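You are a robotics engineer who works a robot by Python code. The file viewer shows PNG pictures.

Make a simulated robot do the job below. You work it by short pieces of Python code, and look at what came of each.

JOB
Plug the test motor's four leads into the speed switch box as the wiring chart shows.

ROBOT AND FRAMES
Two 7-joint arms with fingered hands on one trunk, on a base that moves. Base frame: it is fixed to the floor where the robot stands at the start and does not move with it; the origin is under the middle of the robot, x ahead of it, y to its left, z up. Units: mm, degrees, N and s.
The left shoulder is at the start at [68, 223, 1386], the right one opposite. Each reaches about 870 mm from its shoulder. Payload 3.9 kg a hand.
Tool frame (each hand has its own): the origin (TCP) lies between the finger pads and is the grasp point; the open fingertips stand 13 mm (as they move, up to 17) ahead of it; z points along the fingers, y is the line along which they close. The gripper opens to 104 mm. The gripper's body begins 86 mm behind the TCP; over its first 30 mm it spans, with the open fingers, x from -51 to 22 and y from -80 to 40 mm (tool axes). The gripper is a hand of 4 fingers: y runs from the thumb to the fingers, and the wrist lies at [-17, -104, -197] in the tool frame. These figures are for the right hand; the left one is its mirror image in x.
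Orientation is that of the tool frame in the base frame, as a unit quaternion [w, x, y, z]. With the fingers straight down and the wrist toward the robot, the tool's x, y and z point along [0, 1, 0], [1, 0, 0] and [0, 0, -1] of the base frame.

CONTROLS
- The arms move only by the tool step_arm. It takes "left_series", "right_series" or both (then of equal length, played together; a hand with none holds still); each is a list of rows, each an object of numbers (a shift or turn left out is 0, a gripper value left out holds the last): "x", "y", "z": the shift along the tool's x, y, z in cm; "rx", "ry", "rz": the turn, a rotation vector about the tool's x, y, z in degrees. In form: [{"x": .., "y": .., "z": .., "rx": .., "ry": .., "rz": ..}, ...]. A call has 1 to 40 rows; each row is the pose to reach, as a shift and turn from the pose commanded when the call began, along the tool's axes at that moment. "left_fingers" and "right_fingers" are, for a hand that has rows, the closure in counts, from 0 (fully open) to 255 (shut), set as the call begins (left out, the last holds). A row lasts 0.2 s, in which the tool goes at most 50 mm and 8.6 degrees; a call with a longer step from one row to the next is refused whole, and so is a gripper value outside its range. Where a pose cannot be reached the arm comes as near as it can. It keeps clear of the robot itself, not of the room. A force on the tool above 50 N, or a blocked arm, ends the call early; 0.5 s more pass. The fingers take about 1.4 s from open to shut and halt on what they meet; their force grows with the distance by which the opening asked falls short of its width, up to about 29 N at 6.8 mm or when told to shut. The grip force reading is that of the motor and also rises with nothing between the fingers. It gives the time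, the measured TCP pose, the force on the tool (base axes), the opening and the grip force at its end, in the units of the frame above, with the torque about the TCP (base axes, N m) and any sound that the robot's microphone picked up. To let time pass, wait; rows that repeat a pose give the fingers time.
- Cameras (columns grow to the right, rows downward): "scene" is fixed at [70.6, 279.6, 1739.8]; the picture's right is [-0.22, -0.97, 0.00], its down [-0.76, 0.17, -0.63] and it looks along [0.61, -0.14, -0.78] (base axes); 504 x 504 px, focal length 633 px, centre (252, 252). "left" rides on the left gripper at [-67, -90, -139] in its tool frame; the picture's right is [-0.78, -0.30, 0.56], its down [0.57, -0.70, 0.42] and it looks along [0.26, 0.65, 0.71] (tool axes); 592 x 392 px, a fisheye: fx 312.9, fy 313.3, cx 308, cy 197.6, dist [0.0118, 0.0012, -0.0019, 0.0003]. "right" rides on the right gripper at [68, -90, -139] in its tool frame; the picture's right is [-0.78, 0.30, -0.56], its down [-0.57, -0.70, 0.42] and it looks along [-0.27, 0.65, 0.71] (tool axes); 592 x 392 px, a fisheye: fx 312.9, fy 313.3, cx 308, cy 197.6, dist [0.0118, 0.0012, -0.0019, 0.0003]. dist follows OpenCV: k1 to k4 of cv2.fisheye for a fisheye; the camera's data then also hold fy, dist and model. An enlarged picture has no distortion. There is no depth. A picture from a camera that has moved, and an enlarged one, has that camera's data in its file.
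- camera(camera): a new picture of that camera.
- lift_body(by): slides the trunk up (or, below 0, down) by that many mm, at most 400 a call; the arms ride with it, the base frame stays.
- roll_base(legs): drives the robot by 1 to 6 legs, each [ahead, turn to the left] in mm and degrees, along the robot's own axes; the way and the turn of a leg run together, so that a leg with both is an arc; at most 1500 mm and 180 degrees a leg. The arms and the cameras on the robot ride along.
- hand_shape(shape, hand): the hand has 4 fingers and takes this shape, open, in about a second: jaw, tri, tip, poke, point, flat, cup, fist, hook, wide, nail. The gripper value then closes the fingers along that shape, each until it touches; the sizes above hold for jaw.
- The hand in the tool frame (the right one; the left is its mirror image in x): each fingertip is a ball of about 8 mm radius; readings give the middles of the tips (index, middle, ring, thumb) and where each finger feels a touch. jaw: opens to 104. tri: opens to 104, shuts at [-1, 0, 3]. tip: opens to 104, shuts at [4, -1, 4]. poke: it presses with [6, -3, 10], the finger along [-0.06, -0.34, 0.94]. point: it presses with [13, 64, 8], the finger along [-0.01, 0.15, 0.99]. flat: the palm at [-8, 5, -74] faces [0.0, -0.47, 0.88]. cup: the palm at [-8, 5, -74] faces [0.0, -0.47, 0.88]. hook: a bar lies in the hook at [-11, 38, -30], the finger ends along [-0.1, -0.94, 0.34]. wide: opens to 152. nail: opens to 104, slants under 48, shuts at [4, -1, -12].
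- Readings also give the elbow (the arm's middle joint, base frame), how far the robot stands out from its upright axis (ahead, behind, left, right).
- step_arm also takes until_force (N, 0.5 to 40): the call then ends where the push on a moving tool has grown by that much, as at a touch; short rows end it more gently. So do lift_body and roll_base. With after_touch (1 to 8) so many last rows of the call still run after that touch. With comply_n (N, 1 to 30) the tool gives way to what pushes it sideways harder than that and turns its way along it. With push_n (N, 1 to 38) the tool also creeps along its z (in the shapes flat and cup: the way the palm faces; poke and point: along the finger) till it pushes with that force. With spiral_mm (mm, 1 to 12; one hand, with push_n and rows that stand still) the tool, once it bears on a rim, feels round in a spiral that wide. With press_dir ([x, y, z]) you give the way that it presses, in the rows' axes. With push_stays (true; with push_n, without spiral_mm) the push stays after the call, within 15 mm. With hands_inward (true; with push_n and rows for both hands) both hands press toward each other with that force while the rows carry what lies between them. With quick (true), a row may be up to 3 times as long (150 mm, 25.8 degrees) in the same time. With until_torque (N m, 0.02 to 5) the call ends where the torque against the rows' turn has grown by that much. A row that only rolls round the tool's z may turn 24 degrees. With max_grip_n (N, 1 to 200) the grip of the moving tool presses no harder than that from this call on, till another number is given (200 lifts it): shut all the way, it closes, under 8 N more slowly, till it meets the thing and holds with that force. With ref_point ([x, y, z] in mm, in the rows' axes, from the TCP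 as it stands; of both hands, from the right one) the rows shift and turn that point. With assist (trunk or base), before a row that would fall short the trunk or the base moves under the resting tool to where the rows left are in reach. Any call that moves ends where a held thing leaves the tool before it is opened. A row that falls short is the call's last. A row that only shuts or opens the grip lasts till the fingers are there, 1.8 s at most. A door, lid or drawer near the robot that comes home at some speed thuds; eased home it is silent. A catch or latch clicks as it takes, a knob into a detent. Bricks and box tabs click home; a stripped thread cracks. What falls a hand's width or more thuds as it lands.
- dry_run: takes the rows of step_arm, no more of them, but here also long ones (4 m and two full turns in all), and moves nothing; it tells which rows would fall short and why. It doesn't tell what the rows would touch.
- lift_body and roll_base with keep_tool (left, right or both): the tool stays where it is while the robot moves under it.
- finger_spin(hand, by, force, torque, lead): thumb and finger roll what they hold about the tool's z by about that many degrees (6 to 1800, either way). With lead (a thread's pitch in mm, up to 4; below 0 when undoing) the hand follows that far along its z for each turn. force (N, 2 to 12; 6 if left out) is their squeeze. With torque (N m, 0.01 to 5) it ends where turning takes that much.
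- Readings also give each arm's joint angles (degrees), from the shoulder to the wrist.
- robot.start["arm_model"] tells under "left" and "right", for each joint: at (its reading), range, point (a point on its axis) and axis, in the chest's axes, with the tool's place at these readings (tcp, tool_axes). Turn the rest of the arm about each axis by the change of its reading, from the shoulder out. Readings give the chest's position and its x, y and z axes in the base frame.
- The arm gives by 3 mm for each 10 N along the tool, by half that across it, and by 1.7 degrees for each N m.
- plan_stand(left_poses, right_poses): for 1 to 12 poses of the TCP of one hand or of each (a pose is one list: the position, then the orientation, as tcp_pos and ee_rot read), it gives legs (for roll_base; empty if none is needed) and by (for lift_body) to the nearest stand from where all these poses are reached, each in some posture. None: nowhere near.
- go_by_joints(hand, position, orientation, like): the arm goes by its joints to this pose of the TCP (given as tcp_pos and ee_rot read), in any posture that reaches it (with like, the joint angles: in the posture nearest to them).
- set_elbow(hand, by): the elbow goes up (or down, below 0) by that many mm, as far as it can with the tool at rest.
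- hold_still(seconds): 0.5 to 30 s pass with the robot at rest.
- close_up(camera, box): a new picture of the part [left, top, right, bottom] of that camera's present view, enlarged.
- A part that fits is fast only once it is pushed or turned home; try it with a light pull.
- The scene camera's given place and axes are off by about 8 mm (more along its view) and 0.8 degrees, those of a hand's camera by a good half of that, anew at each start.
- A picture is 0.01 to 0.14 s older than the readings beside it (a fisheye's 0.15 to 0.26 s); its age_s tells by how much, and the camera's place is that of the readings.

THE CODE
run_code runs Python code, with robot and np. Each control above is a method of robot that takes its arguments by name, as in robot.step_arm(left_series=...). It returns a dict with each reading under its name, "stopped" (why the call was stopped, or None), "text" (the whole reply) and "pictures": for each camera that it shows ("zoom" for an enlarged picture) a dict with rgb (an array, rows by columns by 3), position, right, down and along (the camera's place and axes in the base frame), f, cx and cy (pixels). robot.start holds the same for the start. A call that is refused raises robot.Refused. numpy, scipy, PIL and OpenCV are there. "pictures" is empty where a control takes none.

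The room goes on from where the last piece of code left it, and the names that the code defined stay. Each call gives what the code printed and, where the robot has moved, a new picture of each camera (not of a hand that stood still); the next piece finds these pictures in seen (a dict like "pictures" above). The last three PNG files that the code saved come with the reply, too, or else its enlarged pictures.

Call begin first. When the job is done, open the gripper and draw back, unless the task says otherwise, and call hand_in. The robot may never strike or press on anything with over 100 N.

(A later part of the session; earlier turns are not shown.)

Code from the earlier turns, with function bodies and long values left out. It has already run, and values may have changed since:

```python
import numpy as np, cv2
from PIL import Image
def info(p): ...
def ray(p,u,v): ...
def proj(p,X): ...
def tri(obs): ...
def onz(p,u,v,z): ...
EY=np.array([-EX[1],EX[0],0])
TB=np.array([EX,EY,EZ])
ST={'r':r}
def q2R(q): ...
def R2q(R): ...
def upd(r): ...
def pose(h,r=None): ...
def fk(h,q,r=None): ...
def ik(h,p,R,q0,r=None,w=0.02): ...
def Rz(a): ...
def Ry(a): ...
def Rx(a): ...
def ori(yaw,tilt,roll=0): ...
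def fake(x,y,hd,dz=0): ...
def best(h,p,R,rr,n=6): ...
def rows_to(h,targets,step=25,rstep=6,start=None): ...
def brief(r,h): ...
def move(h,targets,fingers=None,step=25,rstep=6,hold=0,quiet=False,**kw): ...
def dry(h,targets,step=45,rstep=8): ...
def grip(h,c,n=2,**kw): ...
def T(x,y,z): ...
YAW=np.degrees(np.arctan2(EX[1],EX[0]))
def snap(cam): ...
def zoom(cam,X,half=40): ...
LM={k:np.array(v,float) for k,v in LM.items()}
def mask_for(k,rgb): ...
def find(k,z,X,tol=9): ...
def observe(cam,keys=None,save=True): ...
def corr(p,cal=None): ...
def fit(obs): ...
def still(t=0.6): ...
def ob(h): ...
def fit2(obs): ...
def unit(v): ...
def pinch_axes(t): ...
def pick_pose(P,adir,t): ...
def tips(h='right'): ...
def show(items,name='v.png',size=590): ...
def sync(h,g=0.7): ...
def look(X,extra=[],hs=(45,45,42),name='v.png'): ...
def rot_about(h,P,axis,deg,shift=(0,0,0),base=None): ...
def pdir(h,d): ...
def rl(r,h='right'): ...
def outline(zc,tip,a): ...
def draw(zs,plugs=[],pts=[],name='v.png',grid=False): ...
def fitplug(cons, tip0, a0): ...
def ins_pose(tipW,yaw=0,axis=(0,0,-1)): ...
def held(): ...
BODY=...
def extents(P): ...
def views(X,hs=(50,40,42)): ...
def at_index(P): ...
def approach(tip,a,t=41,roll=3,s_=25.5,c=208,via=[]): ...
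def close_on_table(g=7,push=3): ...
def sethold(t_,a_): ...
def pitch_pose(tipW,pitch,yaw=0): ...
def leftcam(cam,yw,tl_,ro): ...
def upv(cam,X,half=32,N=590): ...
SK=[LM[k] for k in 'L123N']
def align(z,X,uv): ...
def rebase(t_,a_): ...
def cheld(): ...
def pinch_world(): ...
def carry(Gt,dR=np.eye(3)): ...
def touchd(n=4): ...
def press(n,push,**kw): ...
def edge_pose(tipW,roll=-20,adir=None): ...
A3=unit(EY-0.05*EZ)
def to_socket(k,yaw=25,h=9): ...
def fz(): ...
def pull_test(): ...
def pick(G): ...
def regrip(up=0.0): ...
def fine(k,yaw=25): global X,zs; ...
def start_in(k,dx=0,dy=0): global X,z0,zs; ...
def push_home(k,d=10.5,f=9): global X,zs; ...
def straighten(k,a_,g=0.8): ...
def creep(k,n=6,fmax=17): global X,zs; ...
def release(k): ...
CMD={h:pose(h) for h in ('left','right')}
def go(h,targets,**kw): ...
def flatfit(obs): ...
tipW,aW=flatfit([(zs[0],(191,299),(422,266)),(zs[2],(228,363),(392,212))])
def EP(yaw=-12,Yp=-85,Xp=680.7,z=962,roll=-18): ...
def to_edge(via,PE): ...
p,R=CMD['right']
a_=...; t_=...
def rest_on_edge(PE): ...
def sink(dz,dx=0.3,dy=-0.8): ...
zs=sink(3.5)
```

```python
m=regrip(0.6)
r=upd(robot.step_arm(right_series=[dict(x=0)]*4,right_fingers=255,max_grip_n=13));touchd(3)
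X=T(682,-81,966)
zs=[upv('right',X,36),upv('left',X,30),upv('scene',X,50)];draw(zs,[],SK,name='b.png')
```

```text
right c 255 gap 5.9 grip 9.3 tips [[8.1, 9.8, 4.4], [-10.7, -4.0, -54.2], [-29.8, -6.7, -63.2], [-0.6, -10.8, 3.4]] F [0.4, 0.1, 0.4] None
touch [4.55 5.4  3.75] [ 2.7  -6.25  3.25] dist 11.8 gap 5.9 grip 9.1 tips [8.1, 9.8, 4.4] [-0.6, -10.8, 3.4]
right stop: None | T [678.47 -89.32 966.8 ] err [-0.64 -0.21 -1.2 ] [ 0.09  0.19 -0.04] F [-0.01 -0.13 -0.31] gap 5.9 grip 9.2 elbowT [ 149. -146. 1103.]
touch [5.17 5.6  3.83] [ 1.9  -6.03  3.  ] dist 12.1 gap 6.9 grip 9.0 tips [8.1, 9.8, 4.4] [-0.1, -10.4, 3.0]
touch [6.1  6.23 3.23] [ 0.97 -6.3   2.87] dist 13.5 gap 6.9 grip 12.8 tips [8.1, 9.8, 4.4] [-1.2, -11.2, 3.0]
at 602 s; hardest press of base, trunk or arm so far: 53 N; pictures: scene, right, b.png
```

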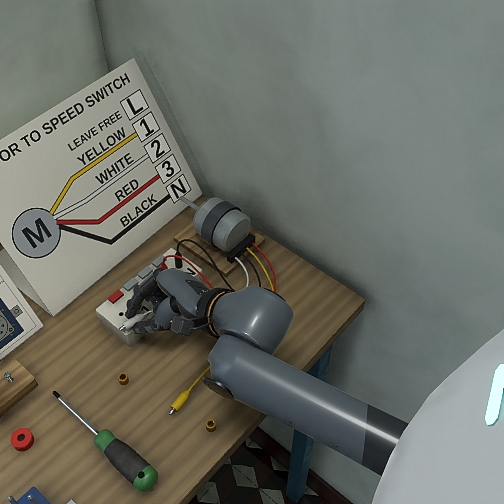

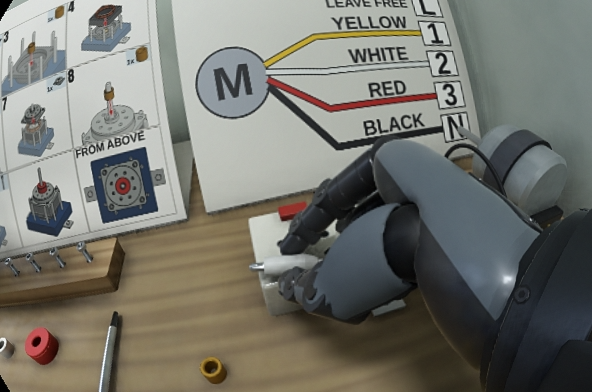

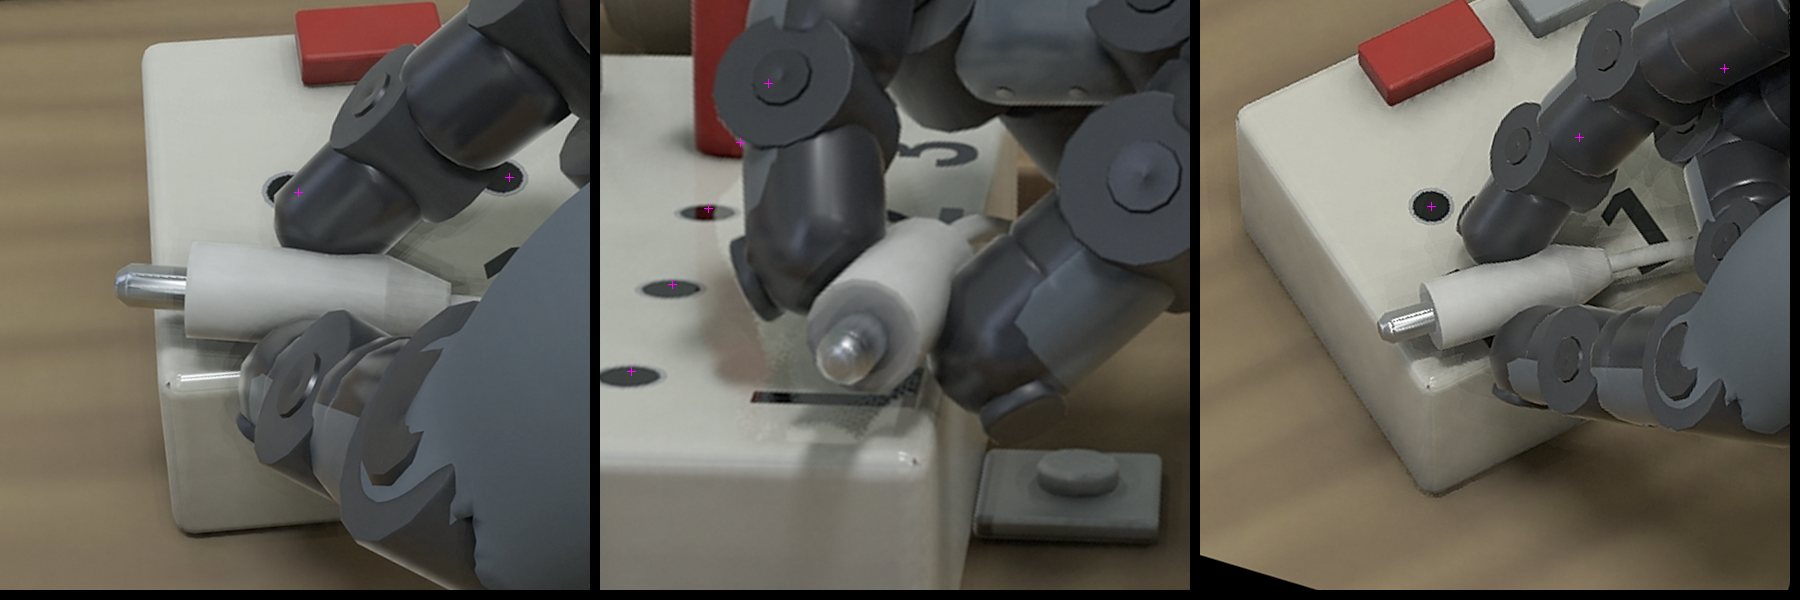

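```python
align(zs[1],LM['1'],(70,289));align(zs[0],LM['1'],(503,177))
t_,a_=fitplug([(zs[0],'pt',130,285,1.8),(zs[0],'ln',200,242,6),(zs[0],'ln',378,254,6),(zs[0],'ln',195,336,6),(zs[0],'pt',193,289,9.5),(zs[1],'pt',243,358,1.8),(zs[1],'pt',264,335,9.5),(zs[2],'pt',190,327,1.8),(zs[2],'pt',408,262,41.3)],T(686,-59,966),EY)
print(TB@t_,TB@a_);rebase(t_,a_)
def to_socket(k,Y1,Y2,yaw=25,h=9):
    p,R=CMD['right']
    tg=[(p+T(-4,0,16),R),pitch_pose(T(668,Y1,974),45,2),ins_pose(T(678,Y2,970),yaw-5)]
    for P in tg:
        r=go('right',[P],step=5,rstep=3,wait=0.5,until_force=4)
        if r['stopped']: return r
    r=go('right',[ins_pose(LM[k]+[0,0,h+3],yaw),ins_pose(LM[k]+[0,0,h],yaw)],step=4,rstep=2,until_force=3);touchd(2);return r
to_socket('2',-84,-122)
t_,a_=cheld();X=LM['2']+[0,0,20]
zs=[upv('right',X,36),upv('left',X,36)];draw(zs,[(t_,a_)],SK)
```

```text
fit res [ 0.1 -0.2 -0.1 -0.2 -0.2 -0.3  0.1 -0.2 -0.1  0.  -0.   0.1  0.  -0.   0.1 -0.   0.3 -0.  -0.2  0.1 -0.1]
[685.45 -60.25 966.21] [0.17 0.99 0.01]
tool {'tip': array([ 20.21, -10.62,  18.85]), 'a': array([ 0.72, -0.39,  0.57])}
right stop: None | T [672.57 -90.56 981.9 ] err [-2.53 -1.44 -2.1 ] [-0.02  0.16 -0.08] F [0.12 0.08 0.12] gap 6.9 grip 13.2 elbowT [ 145. -145. 1103.]
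right stop: None | T [ 667.94 -103.55  995.4 ] err [-0.18 -0.41 -1.18] [-0.14  0.15  0.03] F [ 0.06 -0.12 -0.24] gap 6.9 grip 13.0 elbowT [ 221. -157. 1112.]
right stop: None | T [ 674.83 -120.96  997.3 ] err [-1.82 -1.07 -2.2 ] [ 0.11  0.36 -0.13] F [ 0.08 -0.36 -0.03] gap 6.9 grip 13.0 elbowT [ 229. -207. 1130.]
right stop: None | T [ 706.3  -142.14  991.6 ] err [-2.28 -0.25 -2.77] [-0.13  0.49 -0.27] F [-0.23  0.04 -0.19] gap 6.9 grip 13.2 elbowT [ 240. -221. 1138.]
touch [6.15 6.05 3.85] [ 1.95 -5.    3.05] dist 11.8 gap 7.4 grip 13.1 tips [8.1, 10.2, 4.0] [-1.1, -10.9, 1.9]
at 617 s; hardest press of base, trunk or arm so far: 53 N; pictures: scene, right, v.png
```

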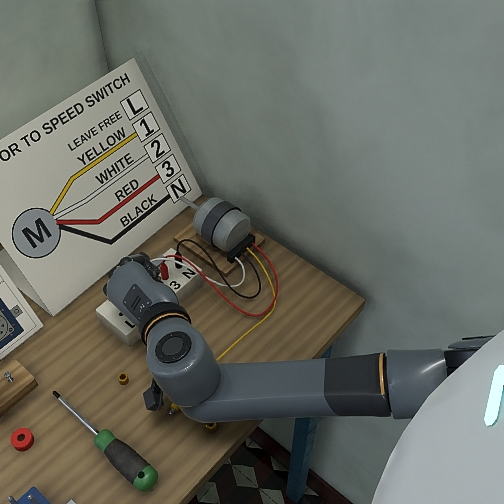

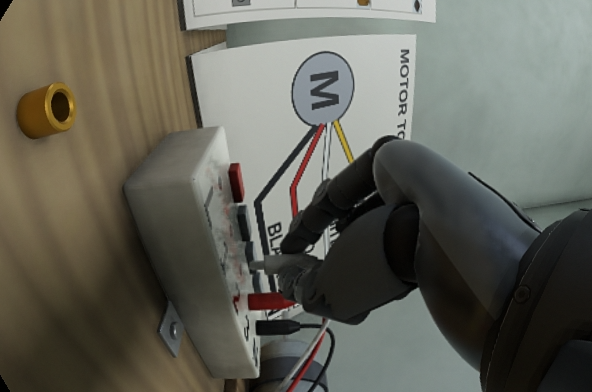

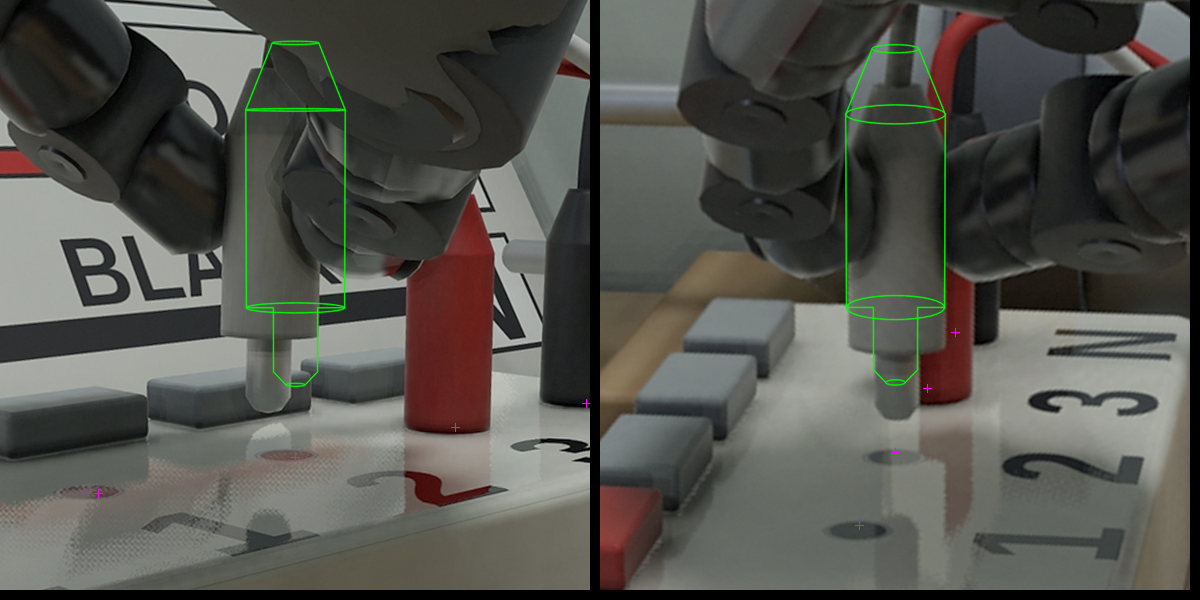

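```python
print('cam',TB@zs[0]['position'])
align(zs[0],LM['2'],(288,455));align(zs[1],LM['2'],(294,457))
t_,a_=fitplug([(zs[0],'pt',268,411,0),(zs[0],'pt',269,334,9.5),(zs[0],'ln',226,135,6),(zs[0],'ln',221,330,6),(zs[0],'ln',318,330,6),(zs[1],'pt',296,418,0),(zs[1],'pt',297,345,9.5),(zs[1],'pt',298,85,41.5)],t_,a_)
fine('2');print('cam',TB@zs[0]['position'])
```

```text
cam [572.19 -14.83 993.52]
fit res [-0.   0.  -0.1 -0.  -0.1  0.  -0.1 -0.1 -0.2 -0.   0.1 -0.3  0.1  0.   0.1 -0.  -0.1  0.3]
tip - socket [-0.8   4.09  5.91] axis [ 0.    0.03 -1.  ]
tool {'tip': array([ 25.12, -11.5 ,  17.43]), 'a': array([ 0.75, -0.38,  0.55])}
right stop: None | T [ 708.34 -144.77  989.1 ] err [-1.15  0.09 -1.92] [ 0.1   0.23 -0.1 ] F [-0.06 -0.02  0.28] gap 7.4 grip 13.3 elbowT [ 241. -222. 1139.]
cam [572.77 -20.07 986.62]
at 618 s; hardest press of base, trunk or arm so far: 53 N; pictures: scene, right, b.png
```

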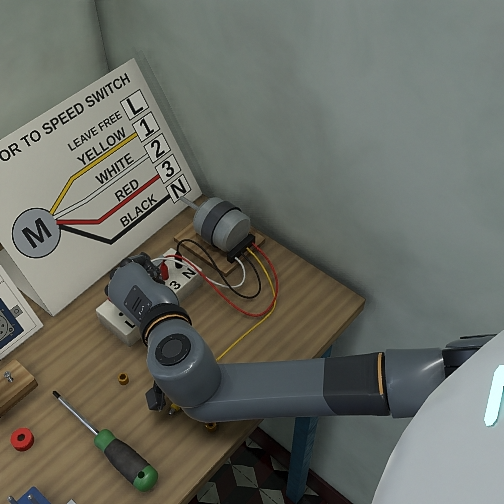

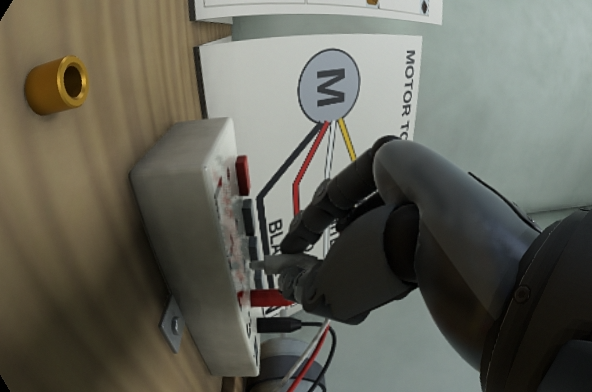

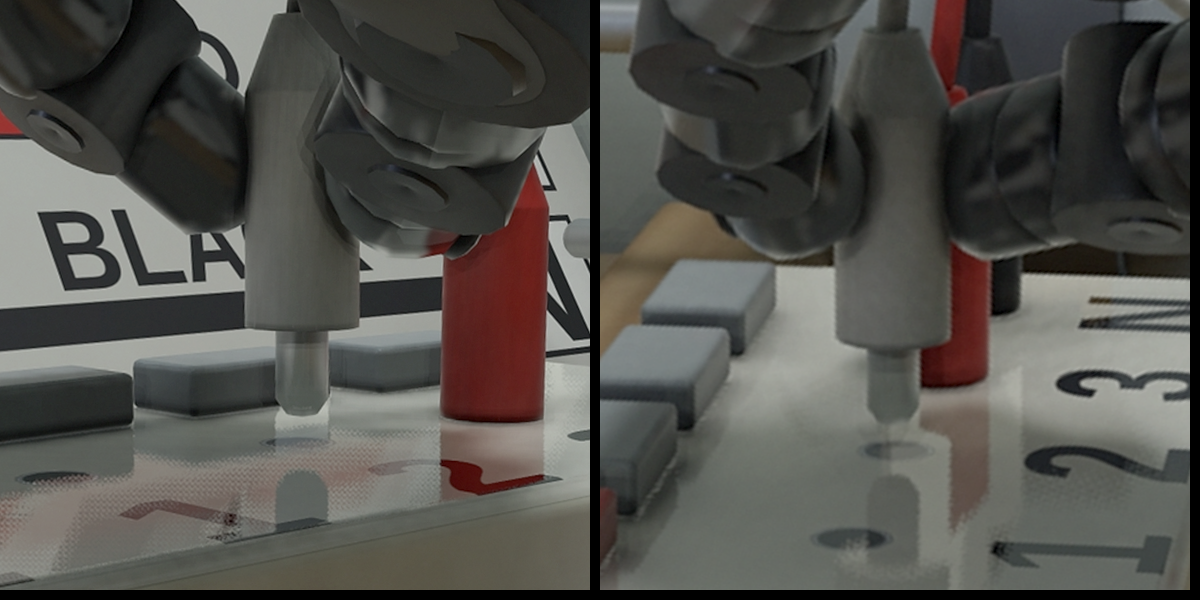

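```python
start_in('2',0.0,0.5)
```

```text
right stop: None | T [ 706.86 -144.42  983.3 ] err [-2.63 -0.06 -1.22] [ 0.1   0.23 -0.1 ] F [0.4  0.16 3.33] gap 7.5 grip 12.5 elbowT [ 241. -216. 1139.]
{'ft_force': [0.3, 0.8, 2.7], 'mean force': [0.23, 0.37, 3.33], 'wrist_torque': [0.01, -0.03, 0.02], 'finger_gap': 7.5, 'grip_force': 12.5, 'fingertips': [[8.2, 11.4, 4.7], [-10.8, -2.7, -57.6], [-30.1, -4.5, -63.5], [-1.0, -9.9, 1.9]], 'touch': [[5.6, 5.3, 4.0], None, None, [2.0, -4.9, 3.7]]} None
[] sunk 5.800000000000068
at 622 s; hardest press of base, trunk or arm so far: 53 N; pictures: scene, right, b.png
```

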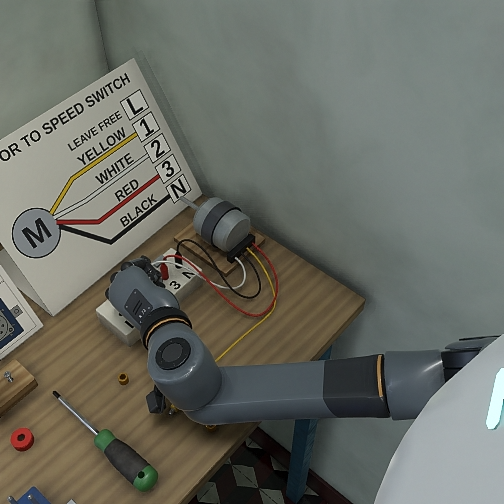

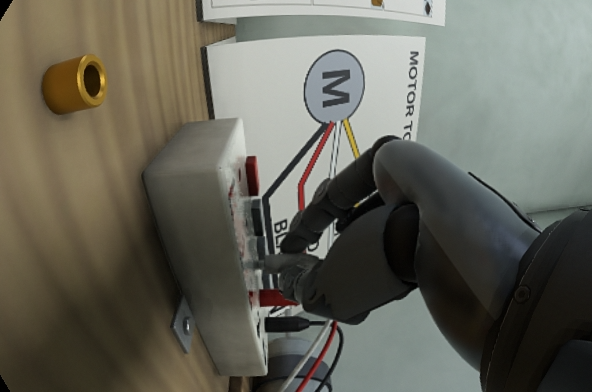

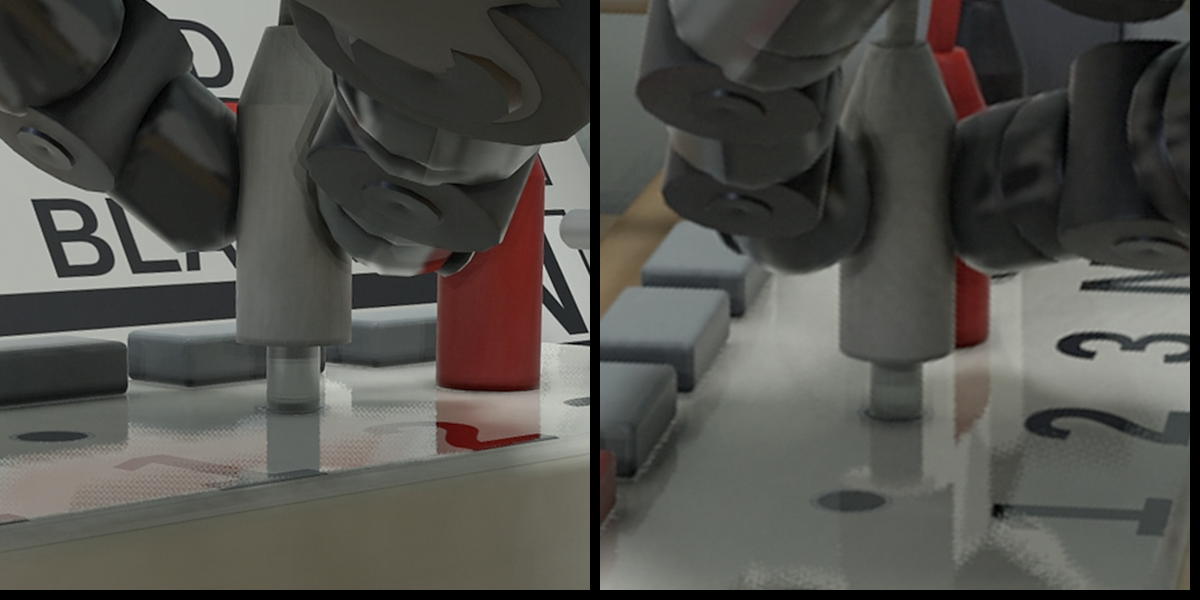

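```python
r=upd(robot.step_arm(right_series=[dict(x=0)]*3,right_fingers=255,max_grip_n=15));rl(r)
push_home('2',d=10.5,f=9)
```

```text
{'ft_force': [0.3, 0.3, 2.9], 'mean force': [0.29, 0.24, 2.77], 'wrist_torque': [0.01, -0.02, -0.04], 'finger_gap': 6.6, 'grip_force': 15.0, 'fingertips': [[8.2, 11.4, 4.7], [-10.8, -2.7, -57.6], [-30.1, -4.5, -63.5], [-1.0, -9.9, 1.9]], 'touch': [[6.5, 7.2, 4.5], None, None, [1.0, -4.4, 3.0]]} None
right stop: stopped in row 18 (right hand): the force on the tool changed by as much as was asked; the commanded pose now lies on the row's line, as far along as the tool got | T [ 709.38 -144.04  978.8 ] err [-0.11  0.32  4.78] [ 0.22  0.32 -0.06] F [-1.2  -0.38  2.58] gap 5.7 grip 15.2 elbowT [ 242. -217. 1138.]
{'ft_force': [-1.2, -1.0, 3.7], 'mean force': [-0.74, -1.02, 2.58], 'wrist_torque': [-0.02, 0.03, 0.01], 'finger_gap': 5.7, 'grip_force': 15.2, 'fingertips': [[9.0, 10.0, 3.6], [-10.8, -2.7, -57.6], [-30.1, -4.5, -63.5], [-0.2, -10.8, 3.2]], 'touch': [[6.3, 5.7, 4.3], None, None, [1.8, -5.8, 3.3]]} None
[] sunk 10.300000000000068
at 628 s; hardest press of base, trunk or arm so far: 53 N; pictures: scene, right, b.png
```

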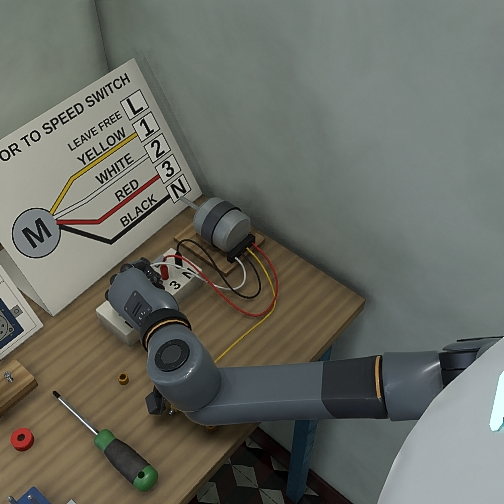

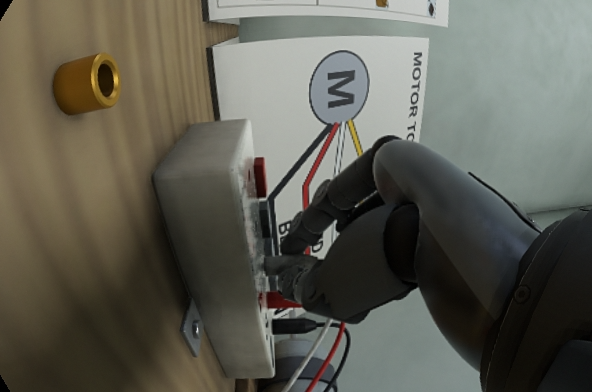

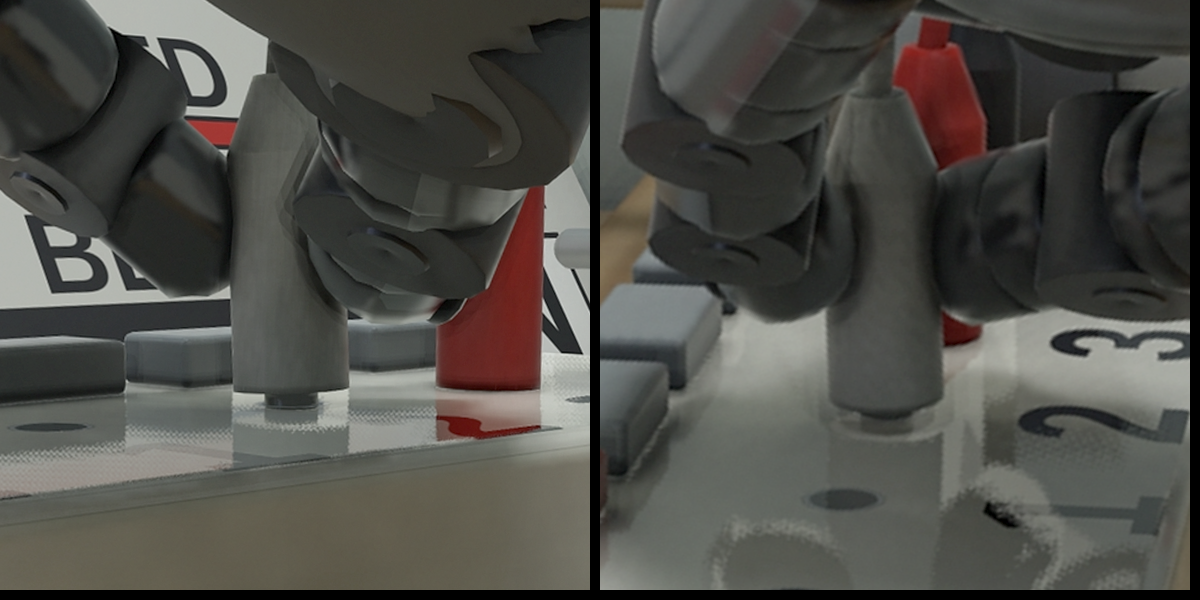

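```python
def creep(k,n=12,fmax=16,after=11):
    global zs,X
    snapped=False
    for i in range(n):
        p,R=CMD['right'];r=go('right',[(p+[0,0,-0.9],R)],wait=0,quiet=True,hold=1);CMD['right']=(p+[0,0,-0.9],R)
        f=fz();h=[l for q in (r,ST['r']) for l in q['text'].split('\n') if 'heard' in l];print(f,h,r['stopped'],ST['r']['right_grip_force'],ST['r']['right_fingertips'][3],ST['r'].get('right_touch'))
        if h: snapped=True
        if f[2]>fmax or r['stopped'] or (snapped and f[2]>after): break
    X=LM[k]+[0,0,12]
    zs=[upv('right',X,30),upv('left',X,30)];draw(zs,[],[],name='b.png')
creep('2',10,15,11)
```

```text
[-1.44 -0.22  2.77] [] None 15.0 [-0.2, -10.8, 3.2] [[6.4, 5.8, 4.3], None, None, [1.9, -5.9, 3.0]]
[-1.08 -0.77  5.75] [] None 14.5 [-0.2, -10.8, 3.2] [[5.7, 6.5, 3.9], None, None, [2.2, -5.8, 3.5]]
[-0.83 -0.7   5.69] [] None 14.7 [0.2, -11.0, 3.0] [[5.8, 6.1, 4.0], None, None, [2.2, -6.0, 3.5]]
[-0.7  -0.83  7.55] [] None 14.8 [-0.7, -11.2, 3.1] [[6.1, 5.9, 3.6], None, None, [1.9, -4.6, 3.6]]
[-0.96 -0.49  7.64] ['heard: snap'] None 15.0 [-0.7, -11.2, 3.1] [[5.6, 5.7, 3.8], None, None, [2.2, -5.8, 3.1]]
[-1.15 -0.54  7.98] [] None 14.3 [-0.7, -11.2, 3.1] [[5.5, 6.7, 3.2], None, None, [2.4, -6.4, 3.3]]
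[-1.01 -1.19  8.86] [] None 15.0 [-0.7, -11.2, 3.1] [[5.6, 5.8, 4.0], None, None, [2.1, -5.4, 2.9]]
[-1.64 -1.02  9.72] [] None 14.9 [-0.7, -11.2, 3.1] [[6.1, 6.2, 3.7], None, None, [1.9, -5.9, 2.0]]
[-1.79 -1.01 10.67] [] None 14.8 [-0.7, -11.2, 3.1] [[6.6, 5.8, 3.0], None, None, [1.2, -5.5, 3.2]]
[-1.83 -1.61 12.85] [] None 15.2 [-0.9, -9.8, 2.1] [[5.8, 6.9, 3.9], None, None, [0.6, -5.6, 2.5]]
at 641 s; hardest press of base, trunk or arm so far: 53 N; pictures: scene, right, b.png
```

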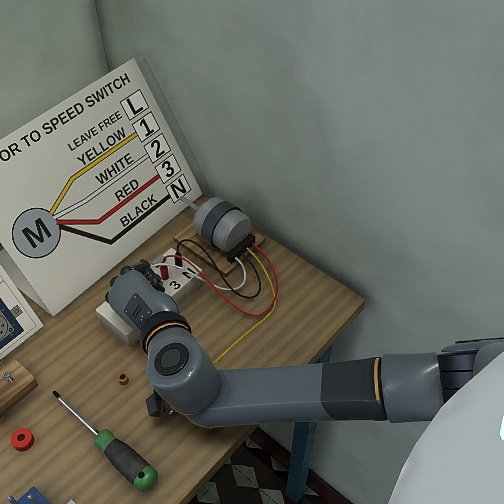

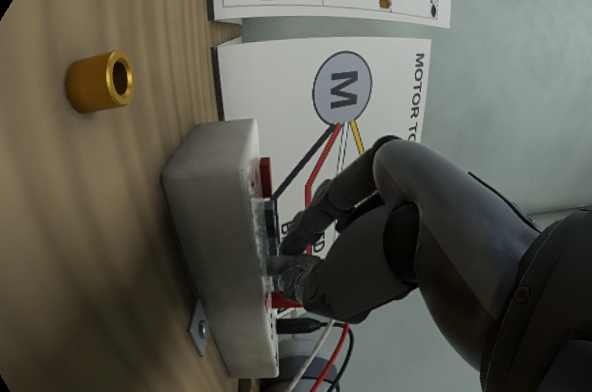

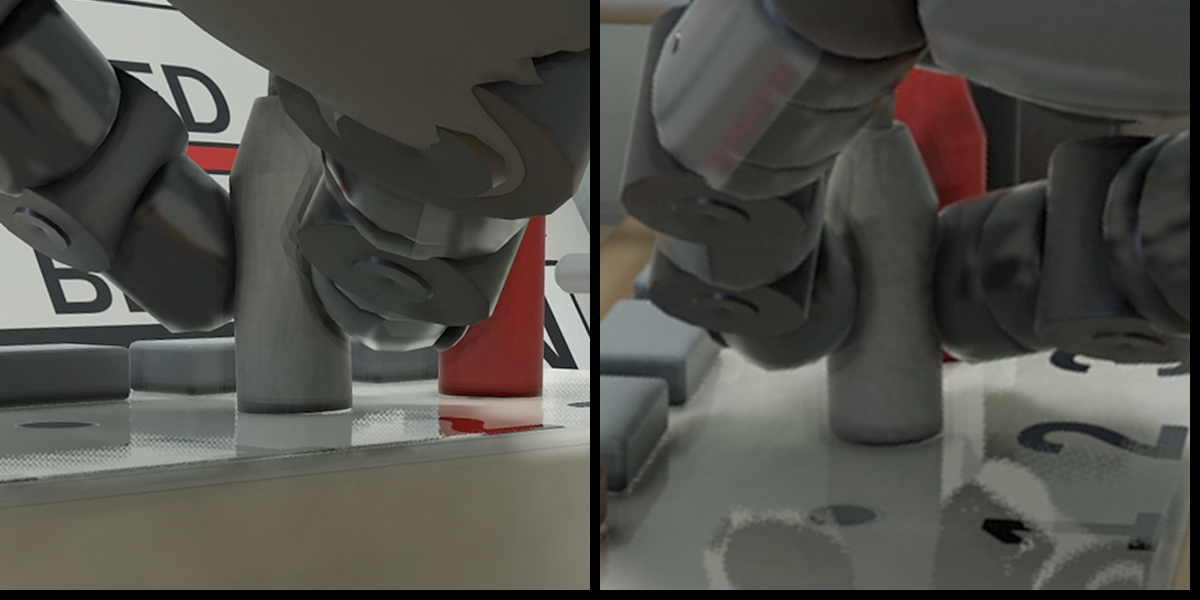

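```python
zs=pull_test();draw(zs,[],[],name='a.png')
release('2');sync('right',0.7)
go('right',[(T(620,-70,1060),ori(YAW,-15))],fingers=210,max_grip_n=7,step=12)
go('right',[(T(560,-100,1020),ori(YAW-10,18))],step=12,rstep=4)
X=T(556,-48,926)
zs=[upv('right',X,50),upv('left',X,50),upv('scene',X,50)];draw(zs,[],[LM['ring1']],name='b.png')
```

```text
up 2.0 from [-1.85 -1.64 12.73]
up 2.0 from [-1.7  -1.05  9.46]
up 2.0 from [-1.09 -0.44  6.47]
up 1.4 from [-0.72 -0.95  3.96]
up 0.6 from [-1.08 -0.7   0.69]
up 0.6 from [-1.23 -0.31  0.64]
up 0.5 from [-1.38 -0.67  0.27]
pull [-1.25  0.06 -2.82]
right c 221 gap 13.6 grip 0.1 tips [[7.3, 14.2, 4.1], [-11.4, -4.0, -45.6], [-29.7, -7.5, -53.6], [-0.5, -15.2, 3.1]] F [0.2, -0.2, 0.6] None
{'ft_force': [0.2, -0.2, 0.6], 'mean force': [-0.38, -0.22, -0.26], 'wrist_torque': [0.04, -0.03, -0.06], 'finger_gap': 13.6, 'grip_force': 0.1, 'fingertips': [[7.3, 14.2, 4.1], [-11.4, -4.0, -45.6], [-29.7, -7.5, -53.6], [-0.5, -15.2, 3.1]]} None
right stop: None | T [ 682.15 -102.5  1035.4 ] err [-0.92 -0.98 -0.79] [-0.53  0.13 -0.03] F [ 0.07 -0.   -0.14] gap 13.6 grip 0.1 elbowT [ 228. -206. 1128.]
right stop: None | T [ 620.64  -69.29 1060.6 ] err [0.64 0.71 0.6 ] [-0.16 -0.31 -0.06] F [ 0.16 -0.07  0.17] gap 17.7 grip 0.1 elbowT [ 224. -163. 1112.]
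right stop: None | T [ 560.52  -98.58 1017.9 ] err [ 0.52  1.42 -2.1 ] [-0.02  0.04 -0.02] F [-0.35  0.08  0.09] gap 17.7 grip 0.1 elbowT [ 109. -149. 1108.]
at 664 s; hardest press of base, trunk or arm so far: 53 N; pictures: scene, right, a.png, b.png
```

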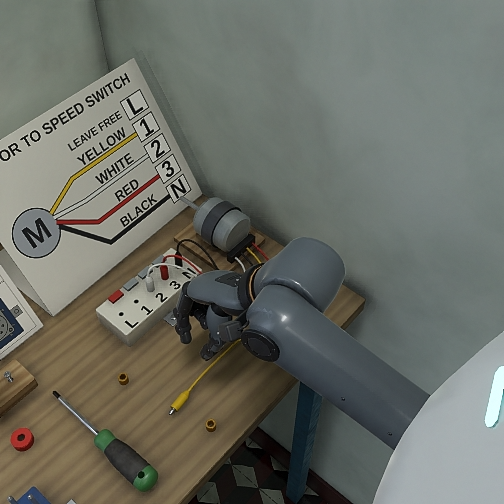

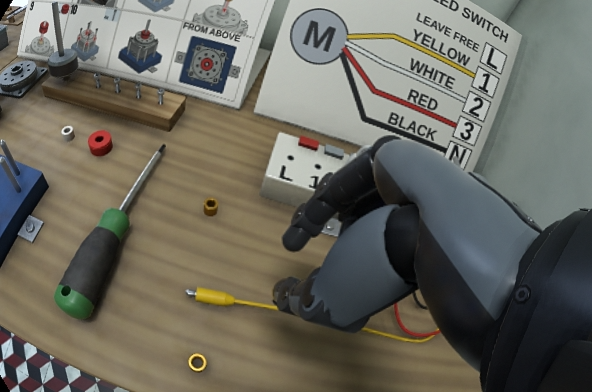

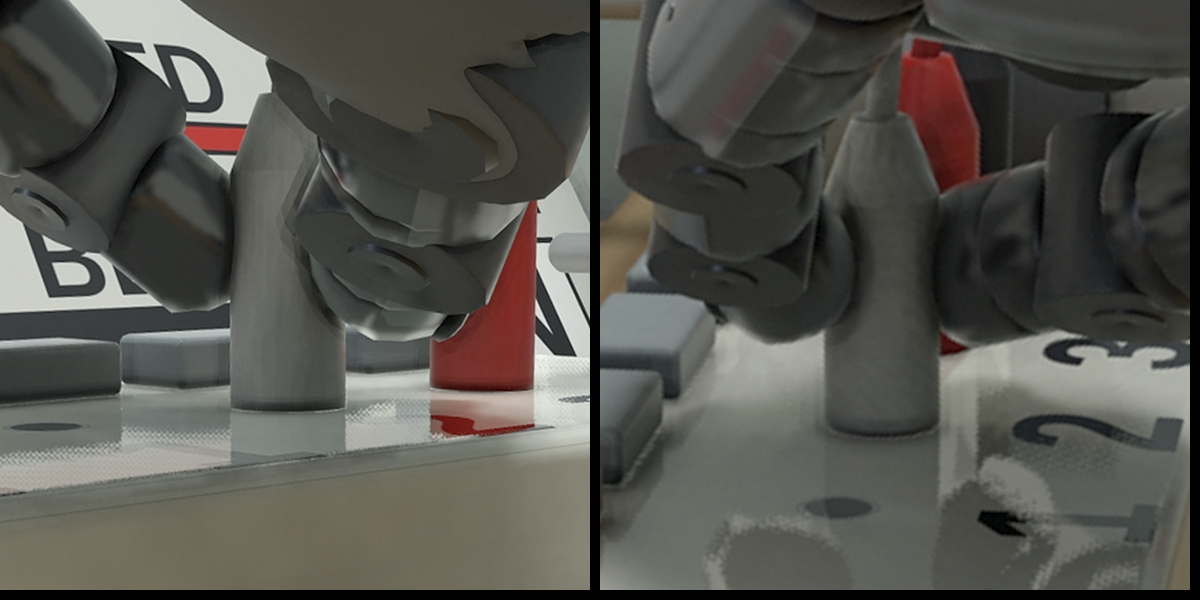

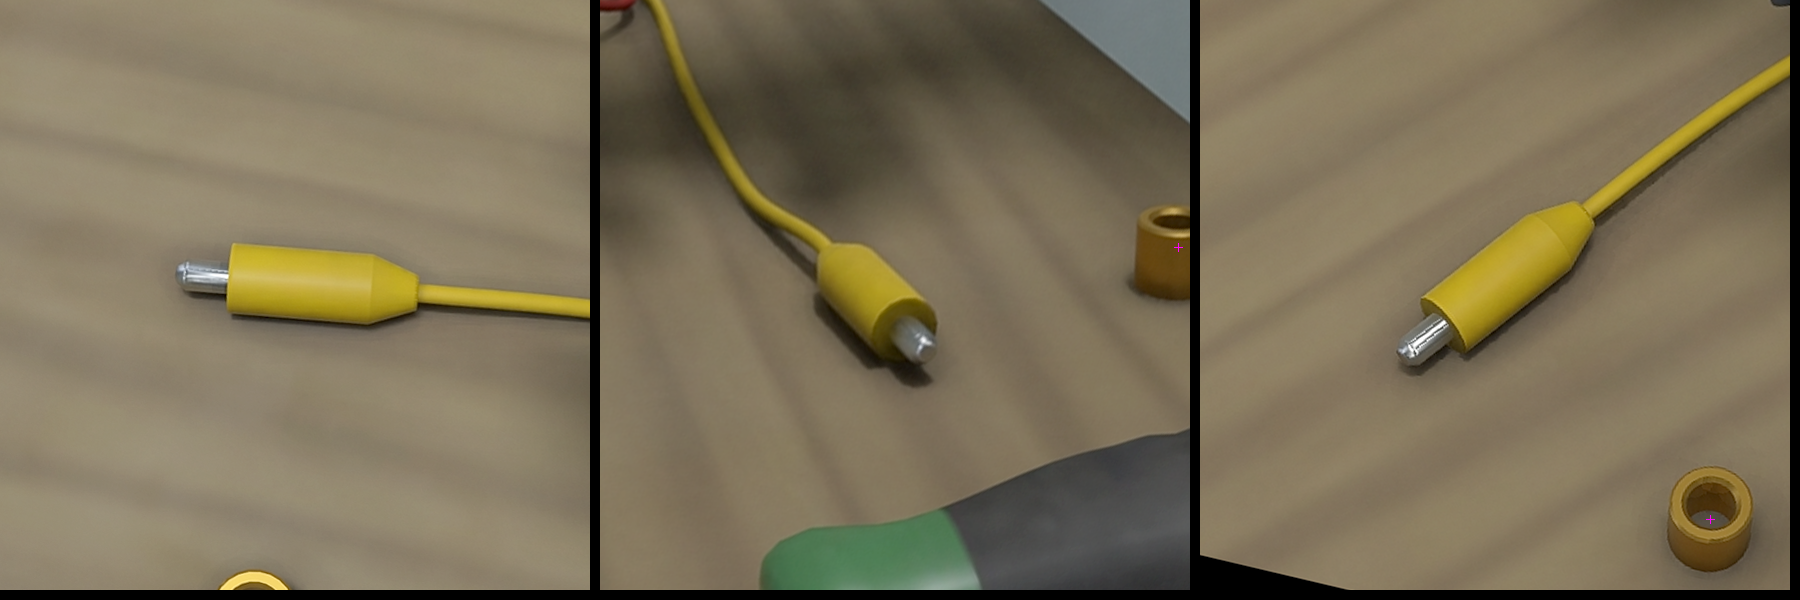

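```python
tipY,aY=flatfit([(zs[0],(186,276),(417,293)),(zs[2],(210,353),(386,210))]);print(TB@tipY,TB@aY)
GY,PY=approach(tipY,aY,t=39,roll=1.5,s_=26,c=210);extents(PY)
X=GY
zs=[upv('right',X,30),upv('left',X,30),upv('scene',X,45)];draw(zs,[(tipY,aY)],list(tips()[[0,3]]))
```

```text
[555.17 -29.54 926.5 ] [560.35 -69.03 926.5 ] 39.82350792243569
[554.96 -27.92 926.5 ] [-0.13  0.99  0.  ]
right stop: None | T [557.74 -57.95 958.8 ] err [ 0.21  0.71 -1.56] [-0.05 -0.25 -0.24] F [0.02 0.27 0.05] gap 17.7 grip 0.0 elbowT [ 114. -145. 1107.]
right stop: None | T [557.7  -57.17 941.4 ] err [ 0.16  1.49 -0.96] [-0.03 -0.08  0.36] F [-0.22  0.39 -0.05] gap 17.7 grip 0.0 elbowT [ 111. -144. 1106.]
right stop: None | T [557.87 -59.29 936.  ] err [ 0.34 -0.63  2.14] [-0.03 -0.08  0.36] F [ 0.02  0.18 -0.07] gap 17.7 grip 0.0 elbowT [ 111. -144. 1106.]
[[ 575.85  -53.35  934.22]
 [ 553.39  -96.38  964.8 ]
 [ 545.89 -114.71  960.43]
 [ 540.19  -53.97  936.72]] G [558.34 -53.69 929.9 ]
   cam [ 495.  -78. 1099.]   wrist [ 462. -180. 1091.]   mcp [ 611. -102. 1002.]   ringkn [ 574. -110.  923.]   palm [ 548. -148.  961.]   thumbbase [ 509.  -68. 1003.]   idxPIP [603. -79. 956.]   ringMCP [ 594. -154.  959.]   ringprox [ 586. -132.  939.]
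at 670 s; hardest press of base, trunk or arm so far: 53 N; pictures: scene, right, v.png
```

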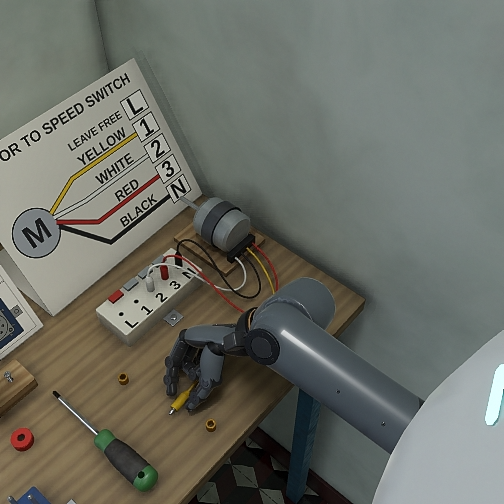

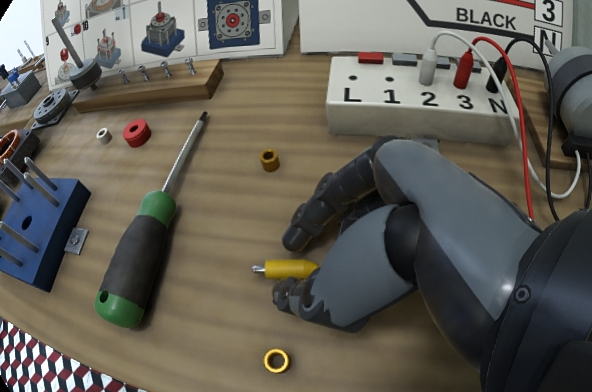

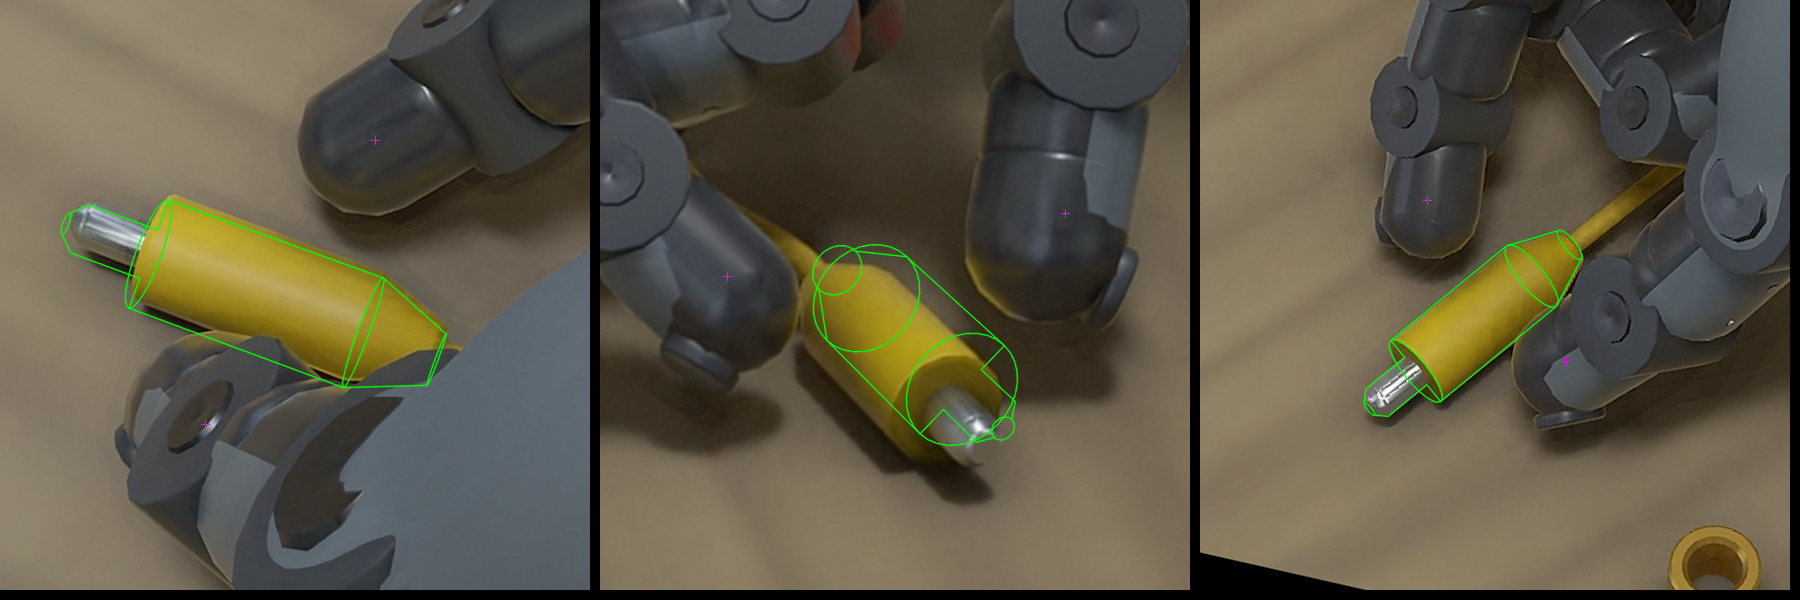

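```python
zs=pick(GY)
```

```text
right stop: stopped in row 8 (right hand): the force on the tool changed by as much as was asked; the commanded pose now lies on the row's line, as far along as the tool got | T [559.08 -57.32 930.7 ] err [1.55 1.34 3.84] [ 0.05 -0.29  0.29] F [-0.19 -0.42  1.9 ] gap 17.3 grip 0.0 elbowT [ 116. -146. 1105.]
{'ft_force': [1.7, 0.4, 8.6], 'mean force': [0.24, 0.01, 5.61], 'wrist_torque': [0.13, -0.06, -0.02], 'finger_gap': 18.7, 'grip_force': 0.1, 'fingertips': [[8.5, 15.4, 4.2], [-11.4, -4.0, -45.6], [-29.7, -7.5, -53.6], [0.1, -18.1, 3.7]], 'touch': [[4.0, 16.6, 12.3], None, None, None]} None
[[576.23 -51.48 928.51]
 [541.74 -52.69 929.88]]
{'ft_force': [0.8, -0.6, 8.0], 'mean force': [0.55, -0.62, 7.83], 'wrist_torque': [-0.05, 0.09, 0.03], 'finger_gap': 5.5, 'grip_force': 9.4, 'fingertips': [[7.5, 9.5, 4.0], [-10.3, -1.8, -57.9], [-29.4, -3.5, -65.0], [0.2, -11.6, 3.0]], 'touch': [[5.4, 4.6, 4.3], None, None, [-1.8, -8.4, 8.6]]} None
[[570.06 -51.37 929.01]
 [547.87 -54.07 929.4 ]]
right stop: None | T [559.14 -57.24 939.2 ] err [-0.04  0.78 -3.1 ] [-0.14  0.06  0.03] F [-0.05  0.15 -0.21] gap 6.8 grip 4.5 elbowT [ 114. -161. 1108.]
touch [4.23 5.47 6.3 ] [ 0.03 -4.1   5.33] dist 10.5 gap 6.8 grip 4.0 tips [7.5, 9.5, 4.0] [0.1, -10.8, 1.9]
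at 681 s; hardest press of base, trunk or arm so far: 53 N; pictures: scene, right, b.png
```

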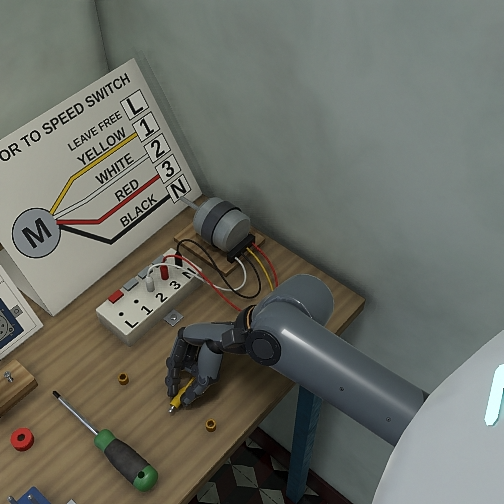

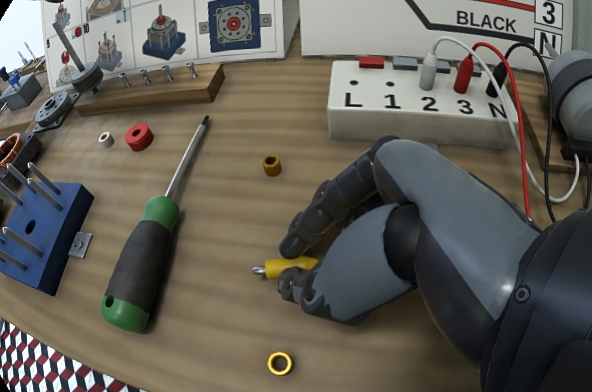

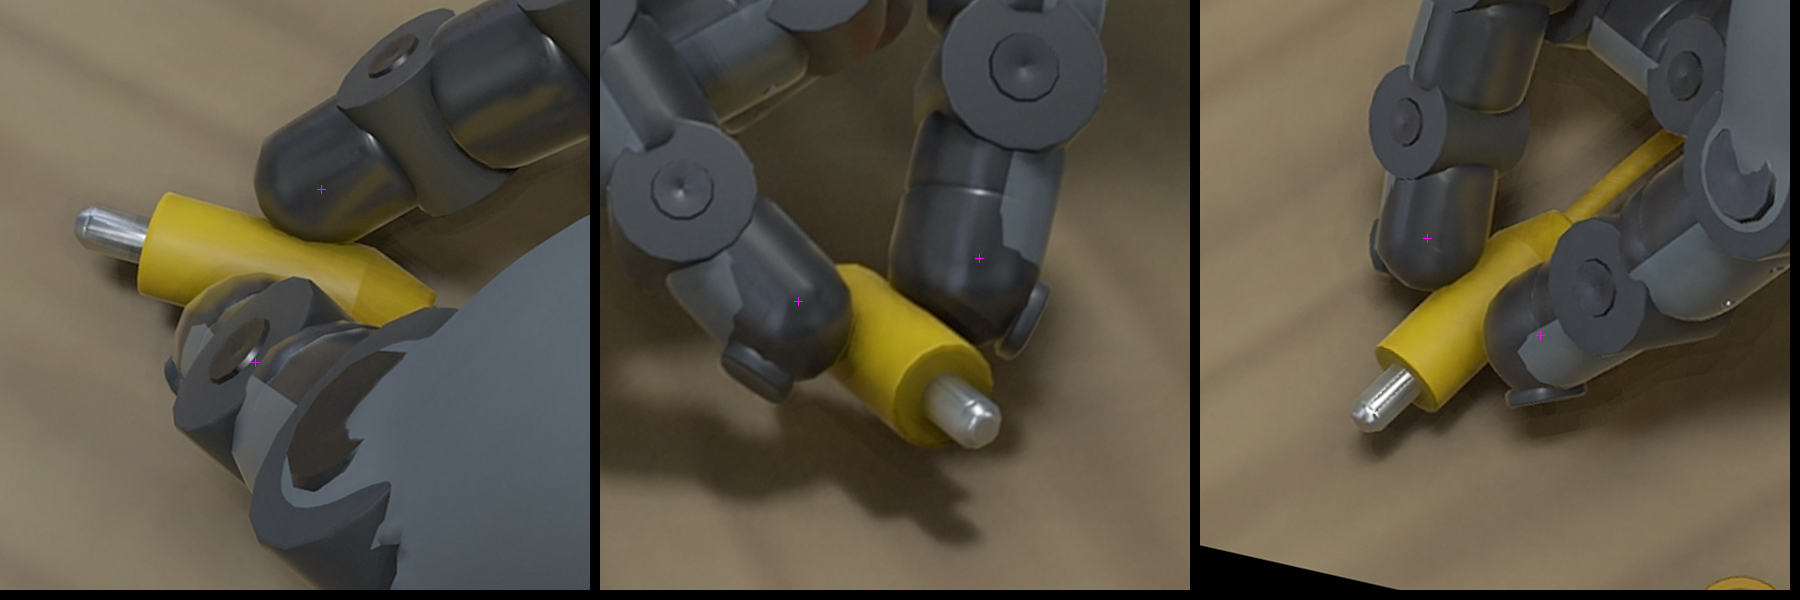

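```python
t_,a_=fitplug([(zs[0],'pt',89,225,1.8),(zs[0],'ln',170,192,6),(zs[0],'ln',258,215,6),(zs[0],'ln',143,295,6),(zs[0],'pt',151,243,9.5),(zs[1],'pt',376,424,1.8),(zs[1],'pt',343,396,9.5),(zs[2],'pt',169,416,1.8),(zs[2],'pt',205,377,9.5),(zs[2],'pt',366,218,41.3)],tipY+np.array([0,0,7]),aY)
print(t_,a_)
```

```text
fit res [ 0.6 -0.8 -0.3  0.3  0.4 -0.4  0.7 -0.8 -0.3 -0.4 -0.2  0.1 -0.3 -0.5  0.8  0.1  1.6  0.1  0.1  1.   0.1 -0.1  0.4 -0. ]
[463.23 308.46 931.99] [-0.71  0.69 -0.12]
at 681 s; hardest press of base, trunk or arm so far: 53 N; pictures: none, as the robot has not moved
```

```python
rebase(t_,a_)
for y,Yp in [(-12,-85),(-16,-82),(-20,-80)]:
    P=EP(y,Yp);print(y,Yp,(TB@P[0]).round());extents(P)
print(BODY)
print(TB@np.array(ST['r']['right_elbow']))
r=robot.camera(camera='scene');Image.fromarray(r['pictures']['scene']['rgb']).resize((1008,1008),Image.LANCZOS).save('s.png')
r=robot.camera(camera='left');Image.fromarray(r['pictures']['left']['rgb']).resize((1184,784),Image.LANCZOS).save('l.png')
```

```text
tool {'tip': array([16.67, -6.46, 25.3 ]), 'a': array([ 0.62, -0.29,  0.73])}
-12 -85 [677. -88. 966.]
   cam [ 556.  -86. 1101.]   wrist [ 497. -171. 1070.]   mcp [ 685. -147. 1045.]   ringkn [ 678. -142.  958.]   palm [ 630. -169.  980.]   thumbbase [ 605.  -81. 1016.]   idxPIP [ 701. -123. 1003.]   ringMCP [ 668. -190.  993.]   ringprox [ 676. -167.  974.]
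-16 -82 [677. -85. 966.]
   cam [ 556.  -74. 1100.]   wrist [ 491. -155. 1069.]   mcp [ 681. -144. 1045.]   ringkn [ 674. -139.  958.]   palm [ 624. -163.  980.]   thumbbase [ 605.  -73. 1016.]   idxPIP [ 698. -121. 1003.]   ringMCP [ 661. -186.  993.]   ringprox [ 670. -164.  974.]
-20 -80 [676. -83. 966.]
   cam [ 556.  -63. 1100.]   wrist [ 486. -139. 1069.]   mcp [ 676. -142. 1045.]   ringkn [ 670. -136.  958.]   palm [ 619. -157.  980.]   thumbbase [ 606.  -65. 1016.]   idxPIP [ 695. -120. 1003.]   ringMCP [ 654. -183.  993.]   ringprox [ 664. -161.  974.]
{'cam': (73, -90, -139), 'wrist': (-17, -104, -197), 'mcp': (25, 45, -85), 'ringkn': (-39, 26, -28), 'palm': (-51, 0, -80), 'thumbbase': (25, -60, -60), 'idxPIP': (12, 42, -35), 'ringMCP': (-45, 45, -85), 'ringprox': (-43, 38, -55)}
[ 113.51 -160.64 1108.5 ]
at 681 s; hardest press of base, trunk or arm so far: 53 N; pictures: s.png, l.png
```

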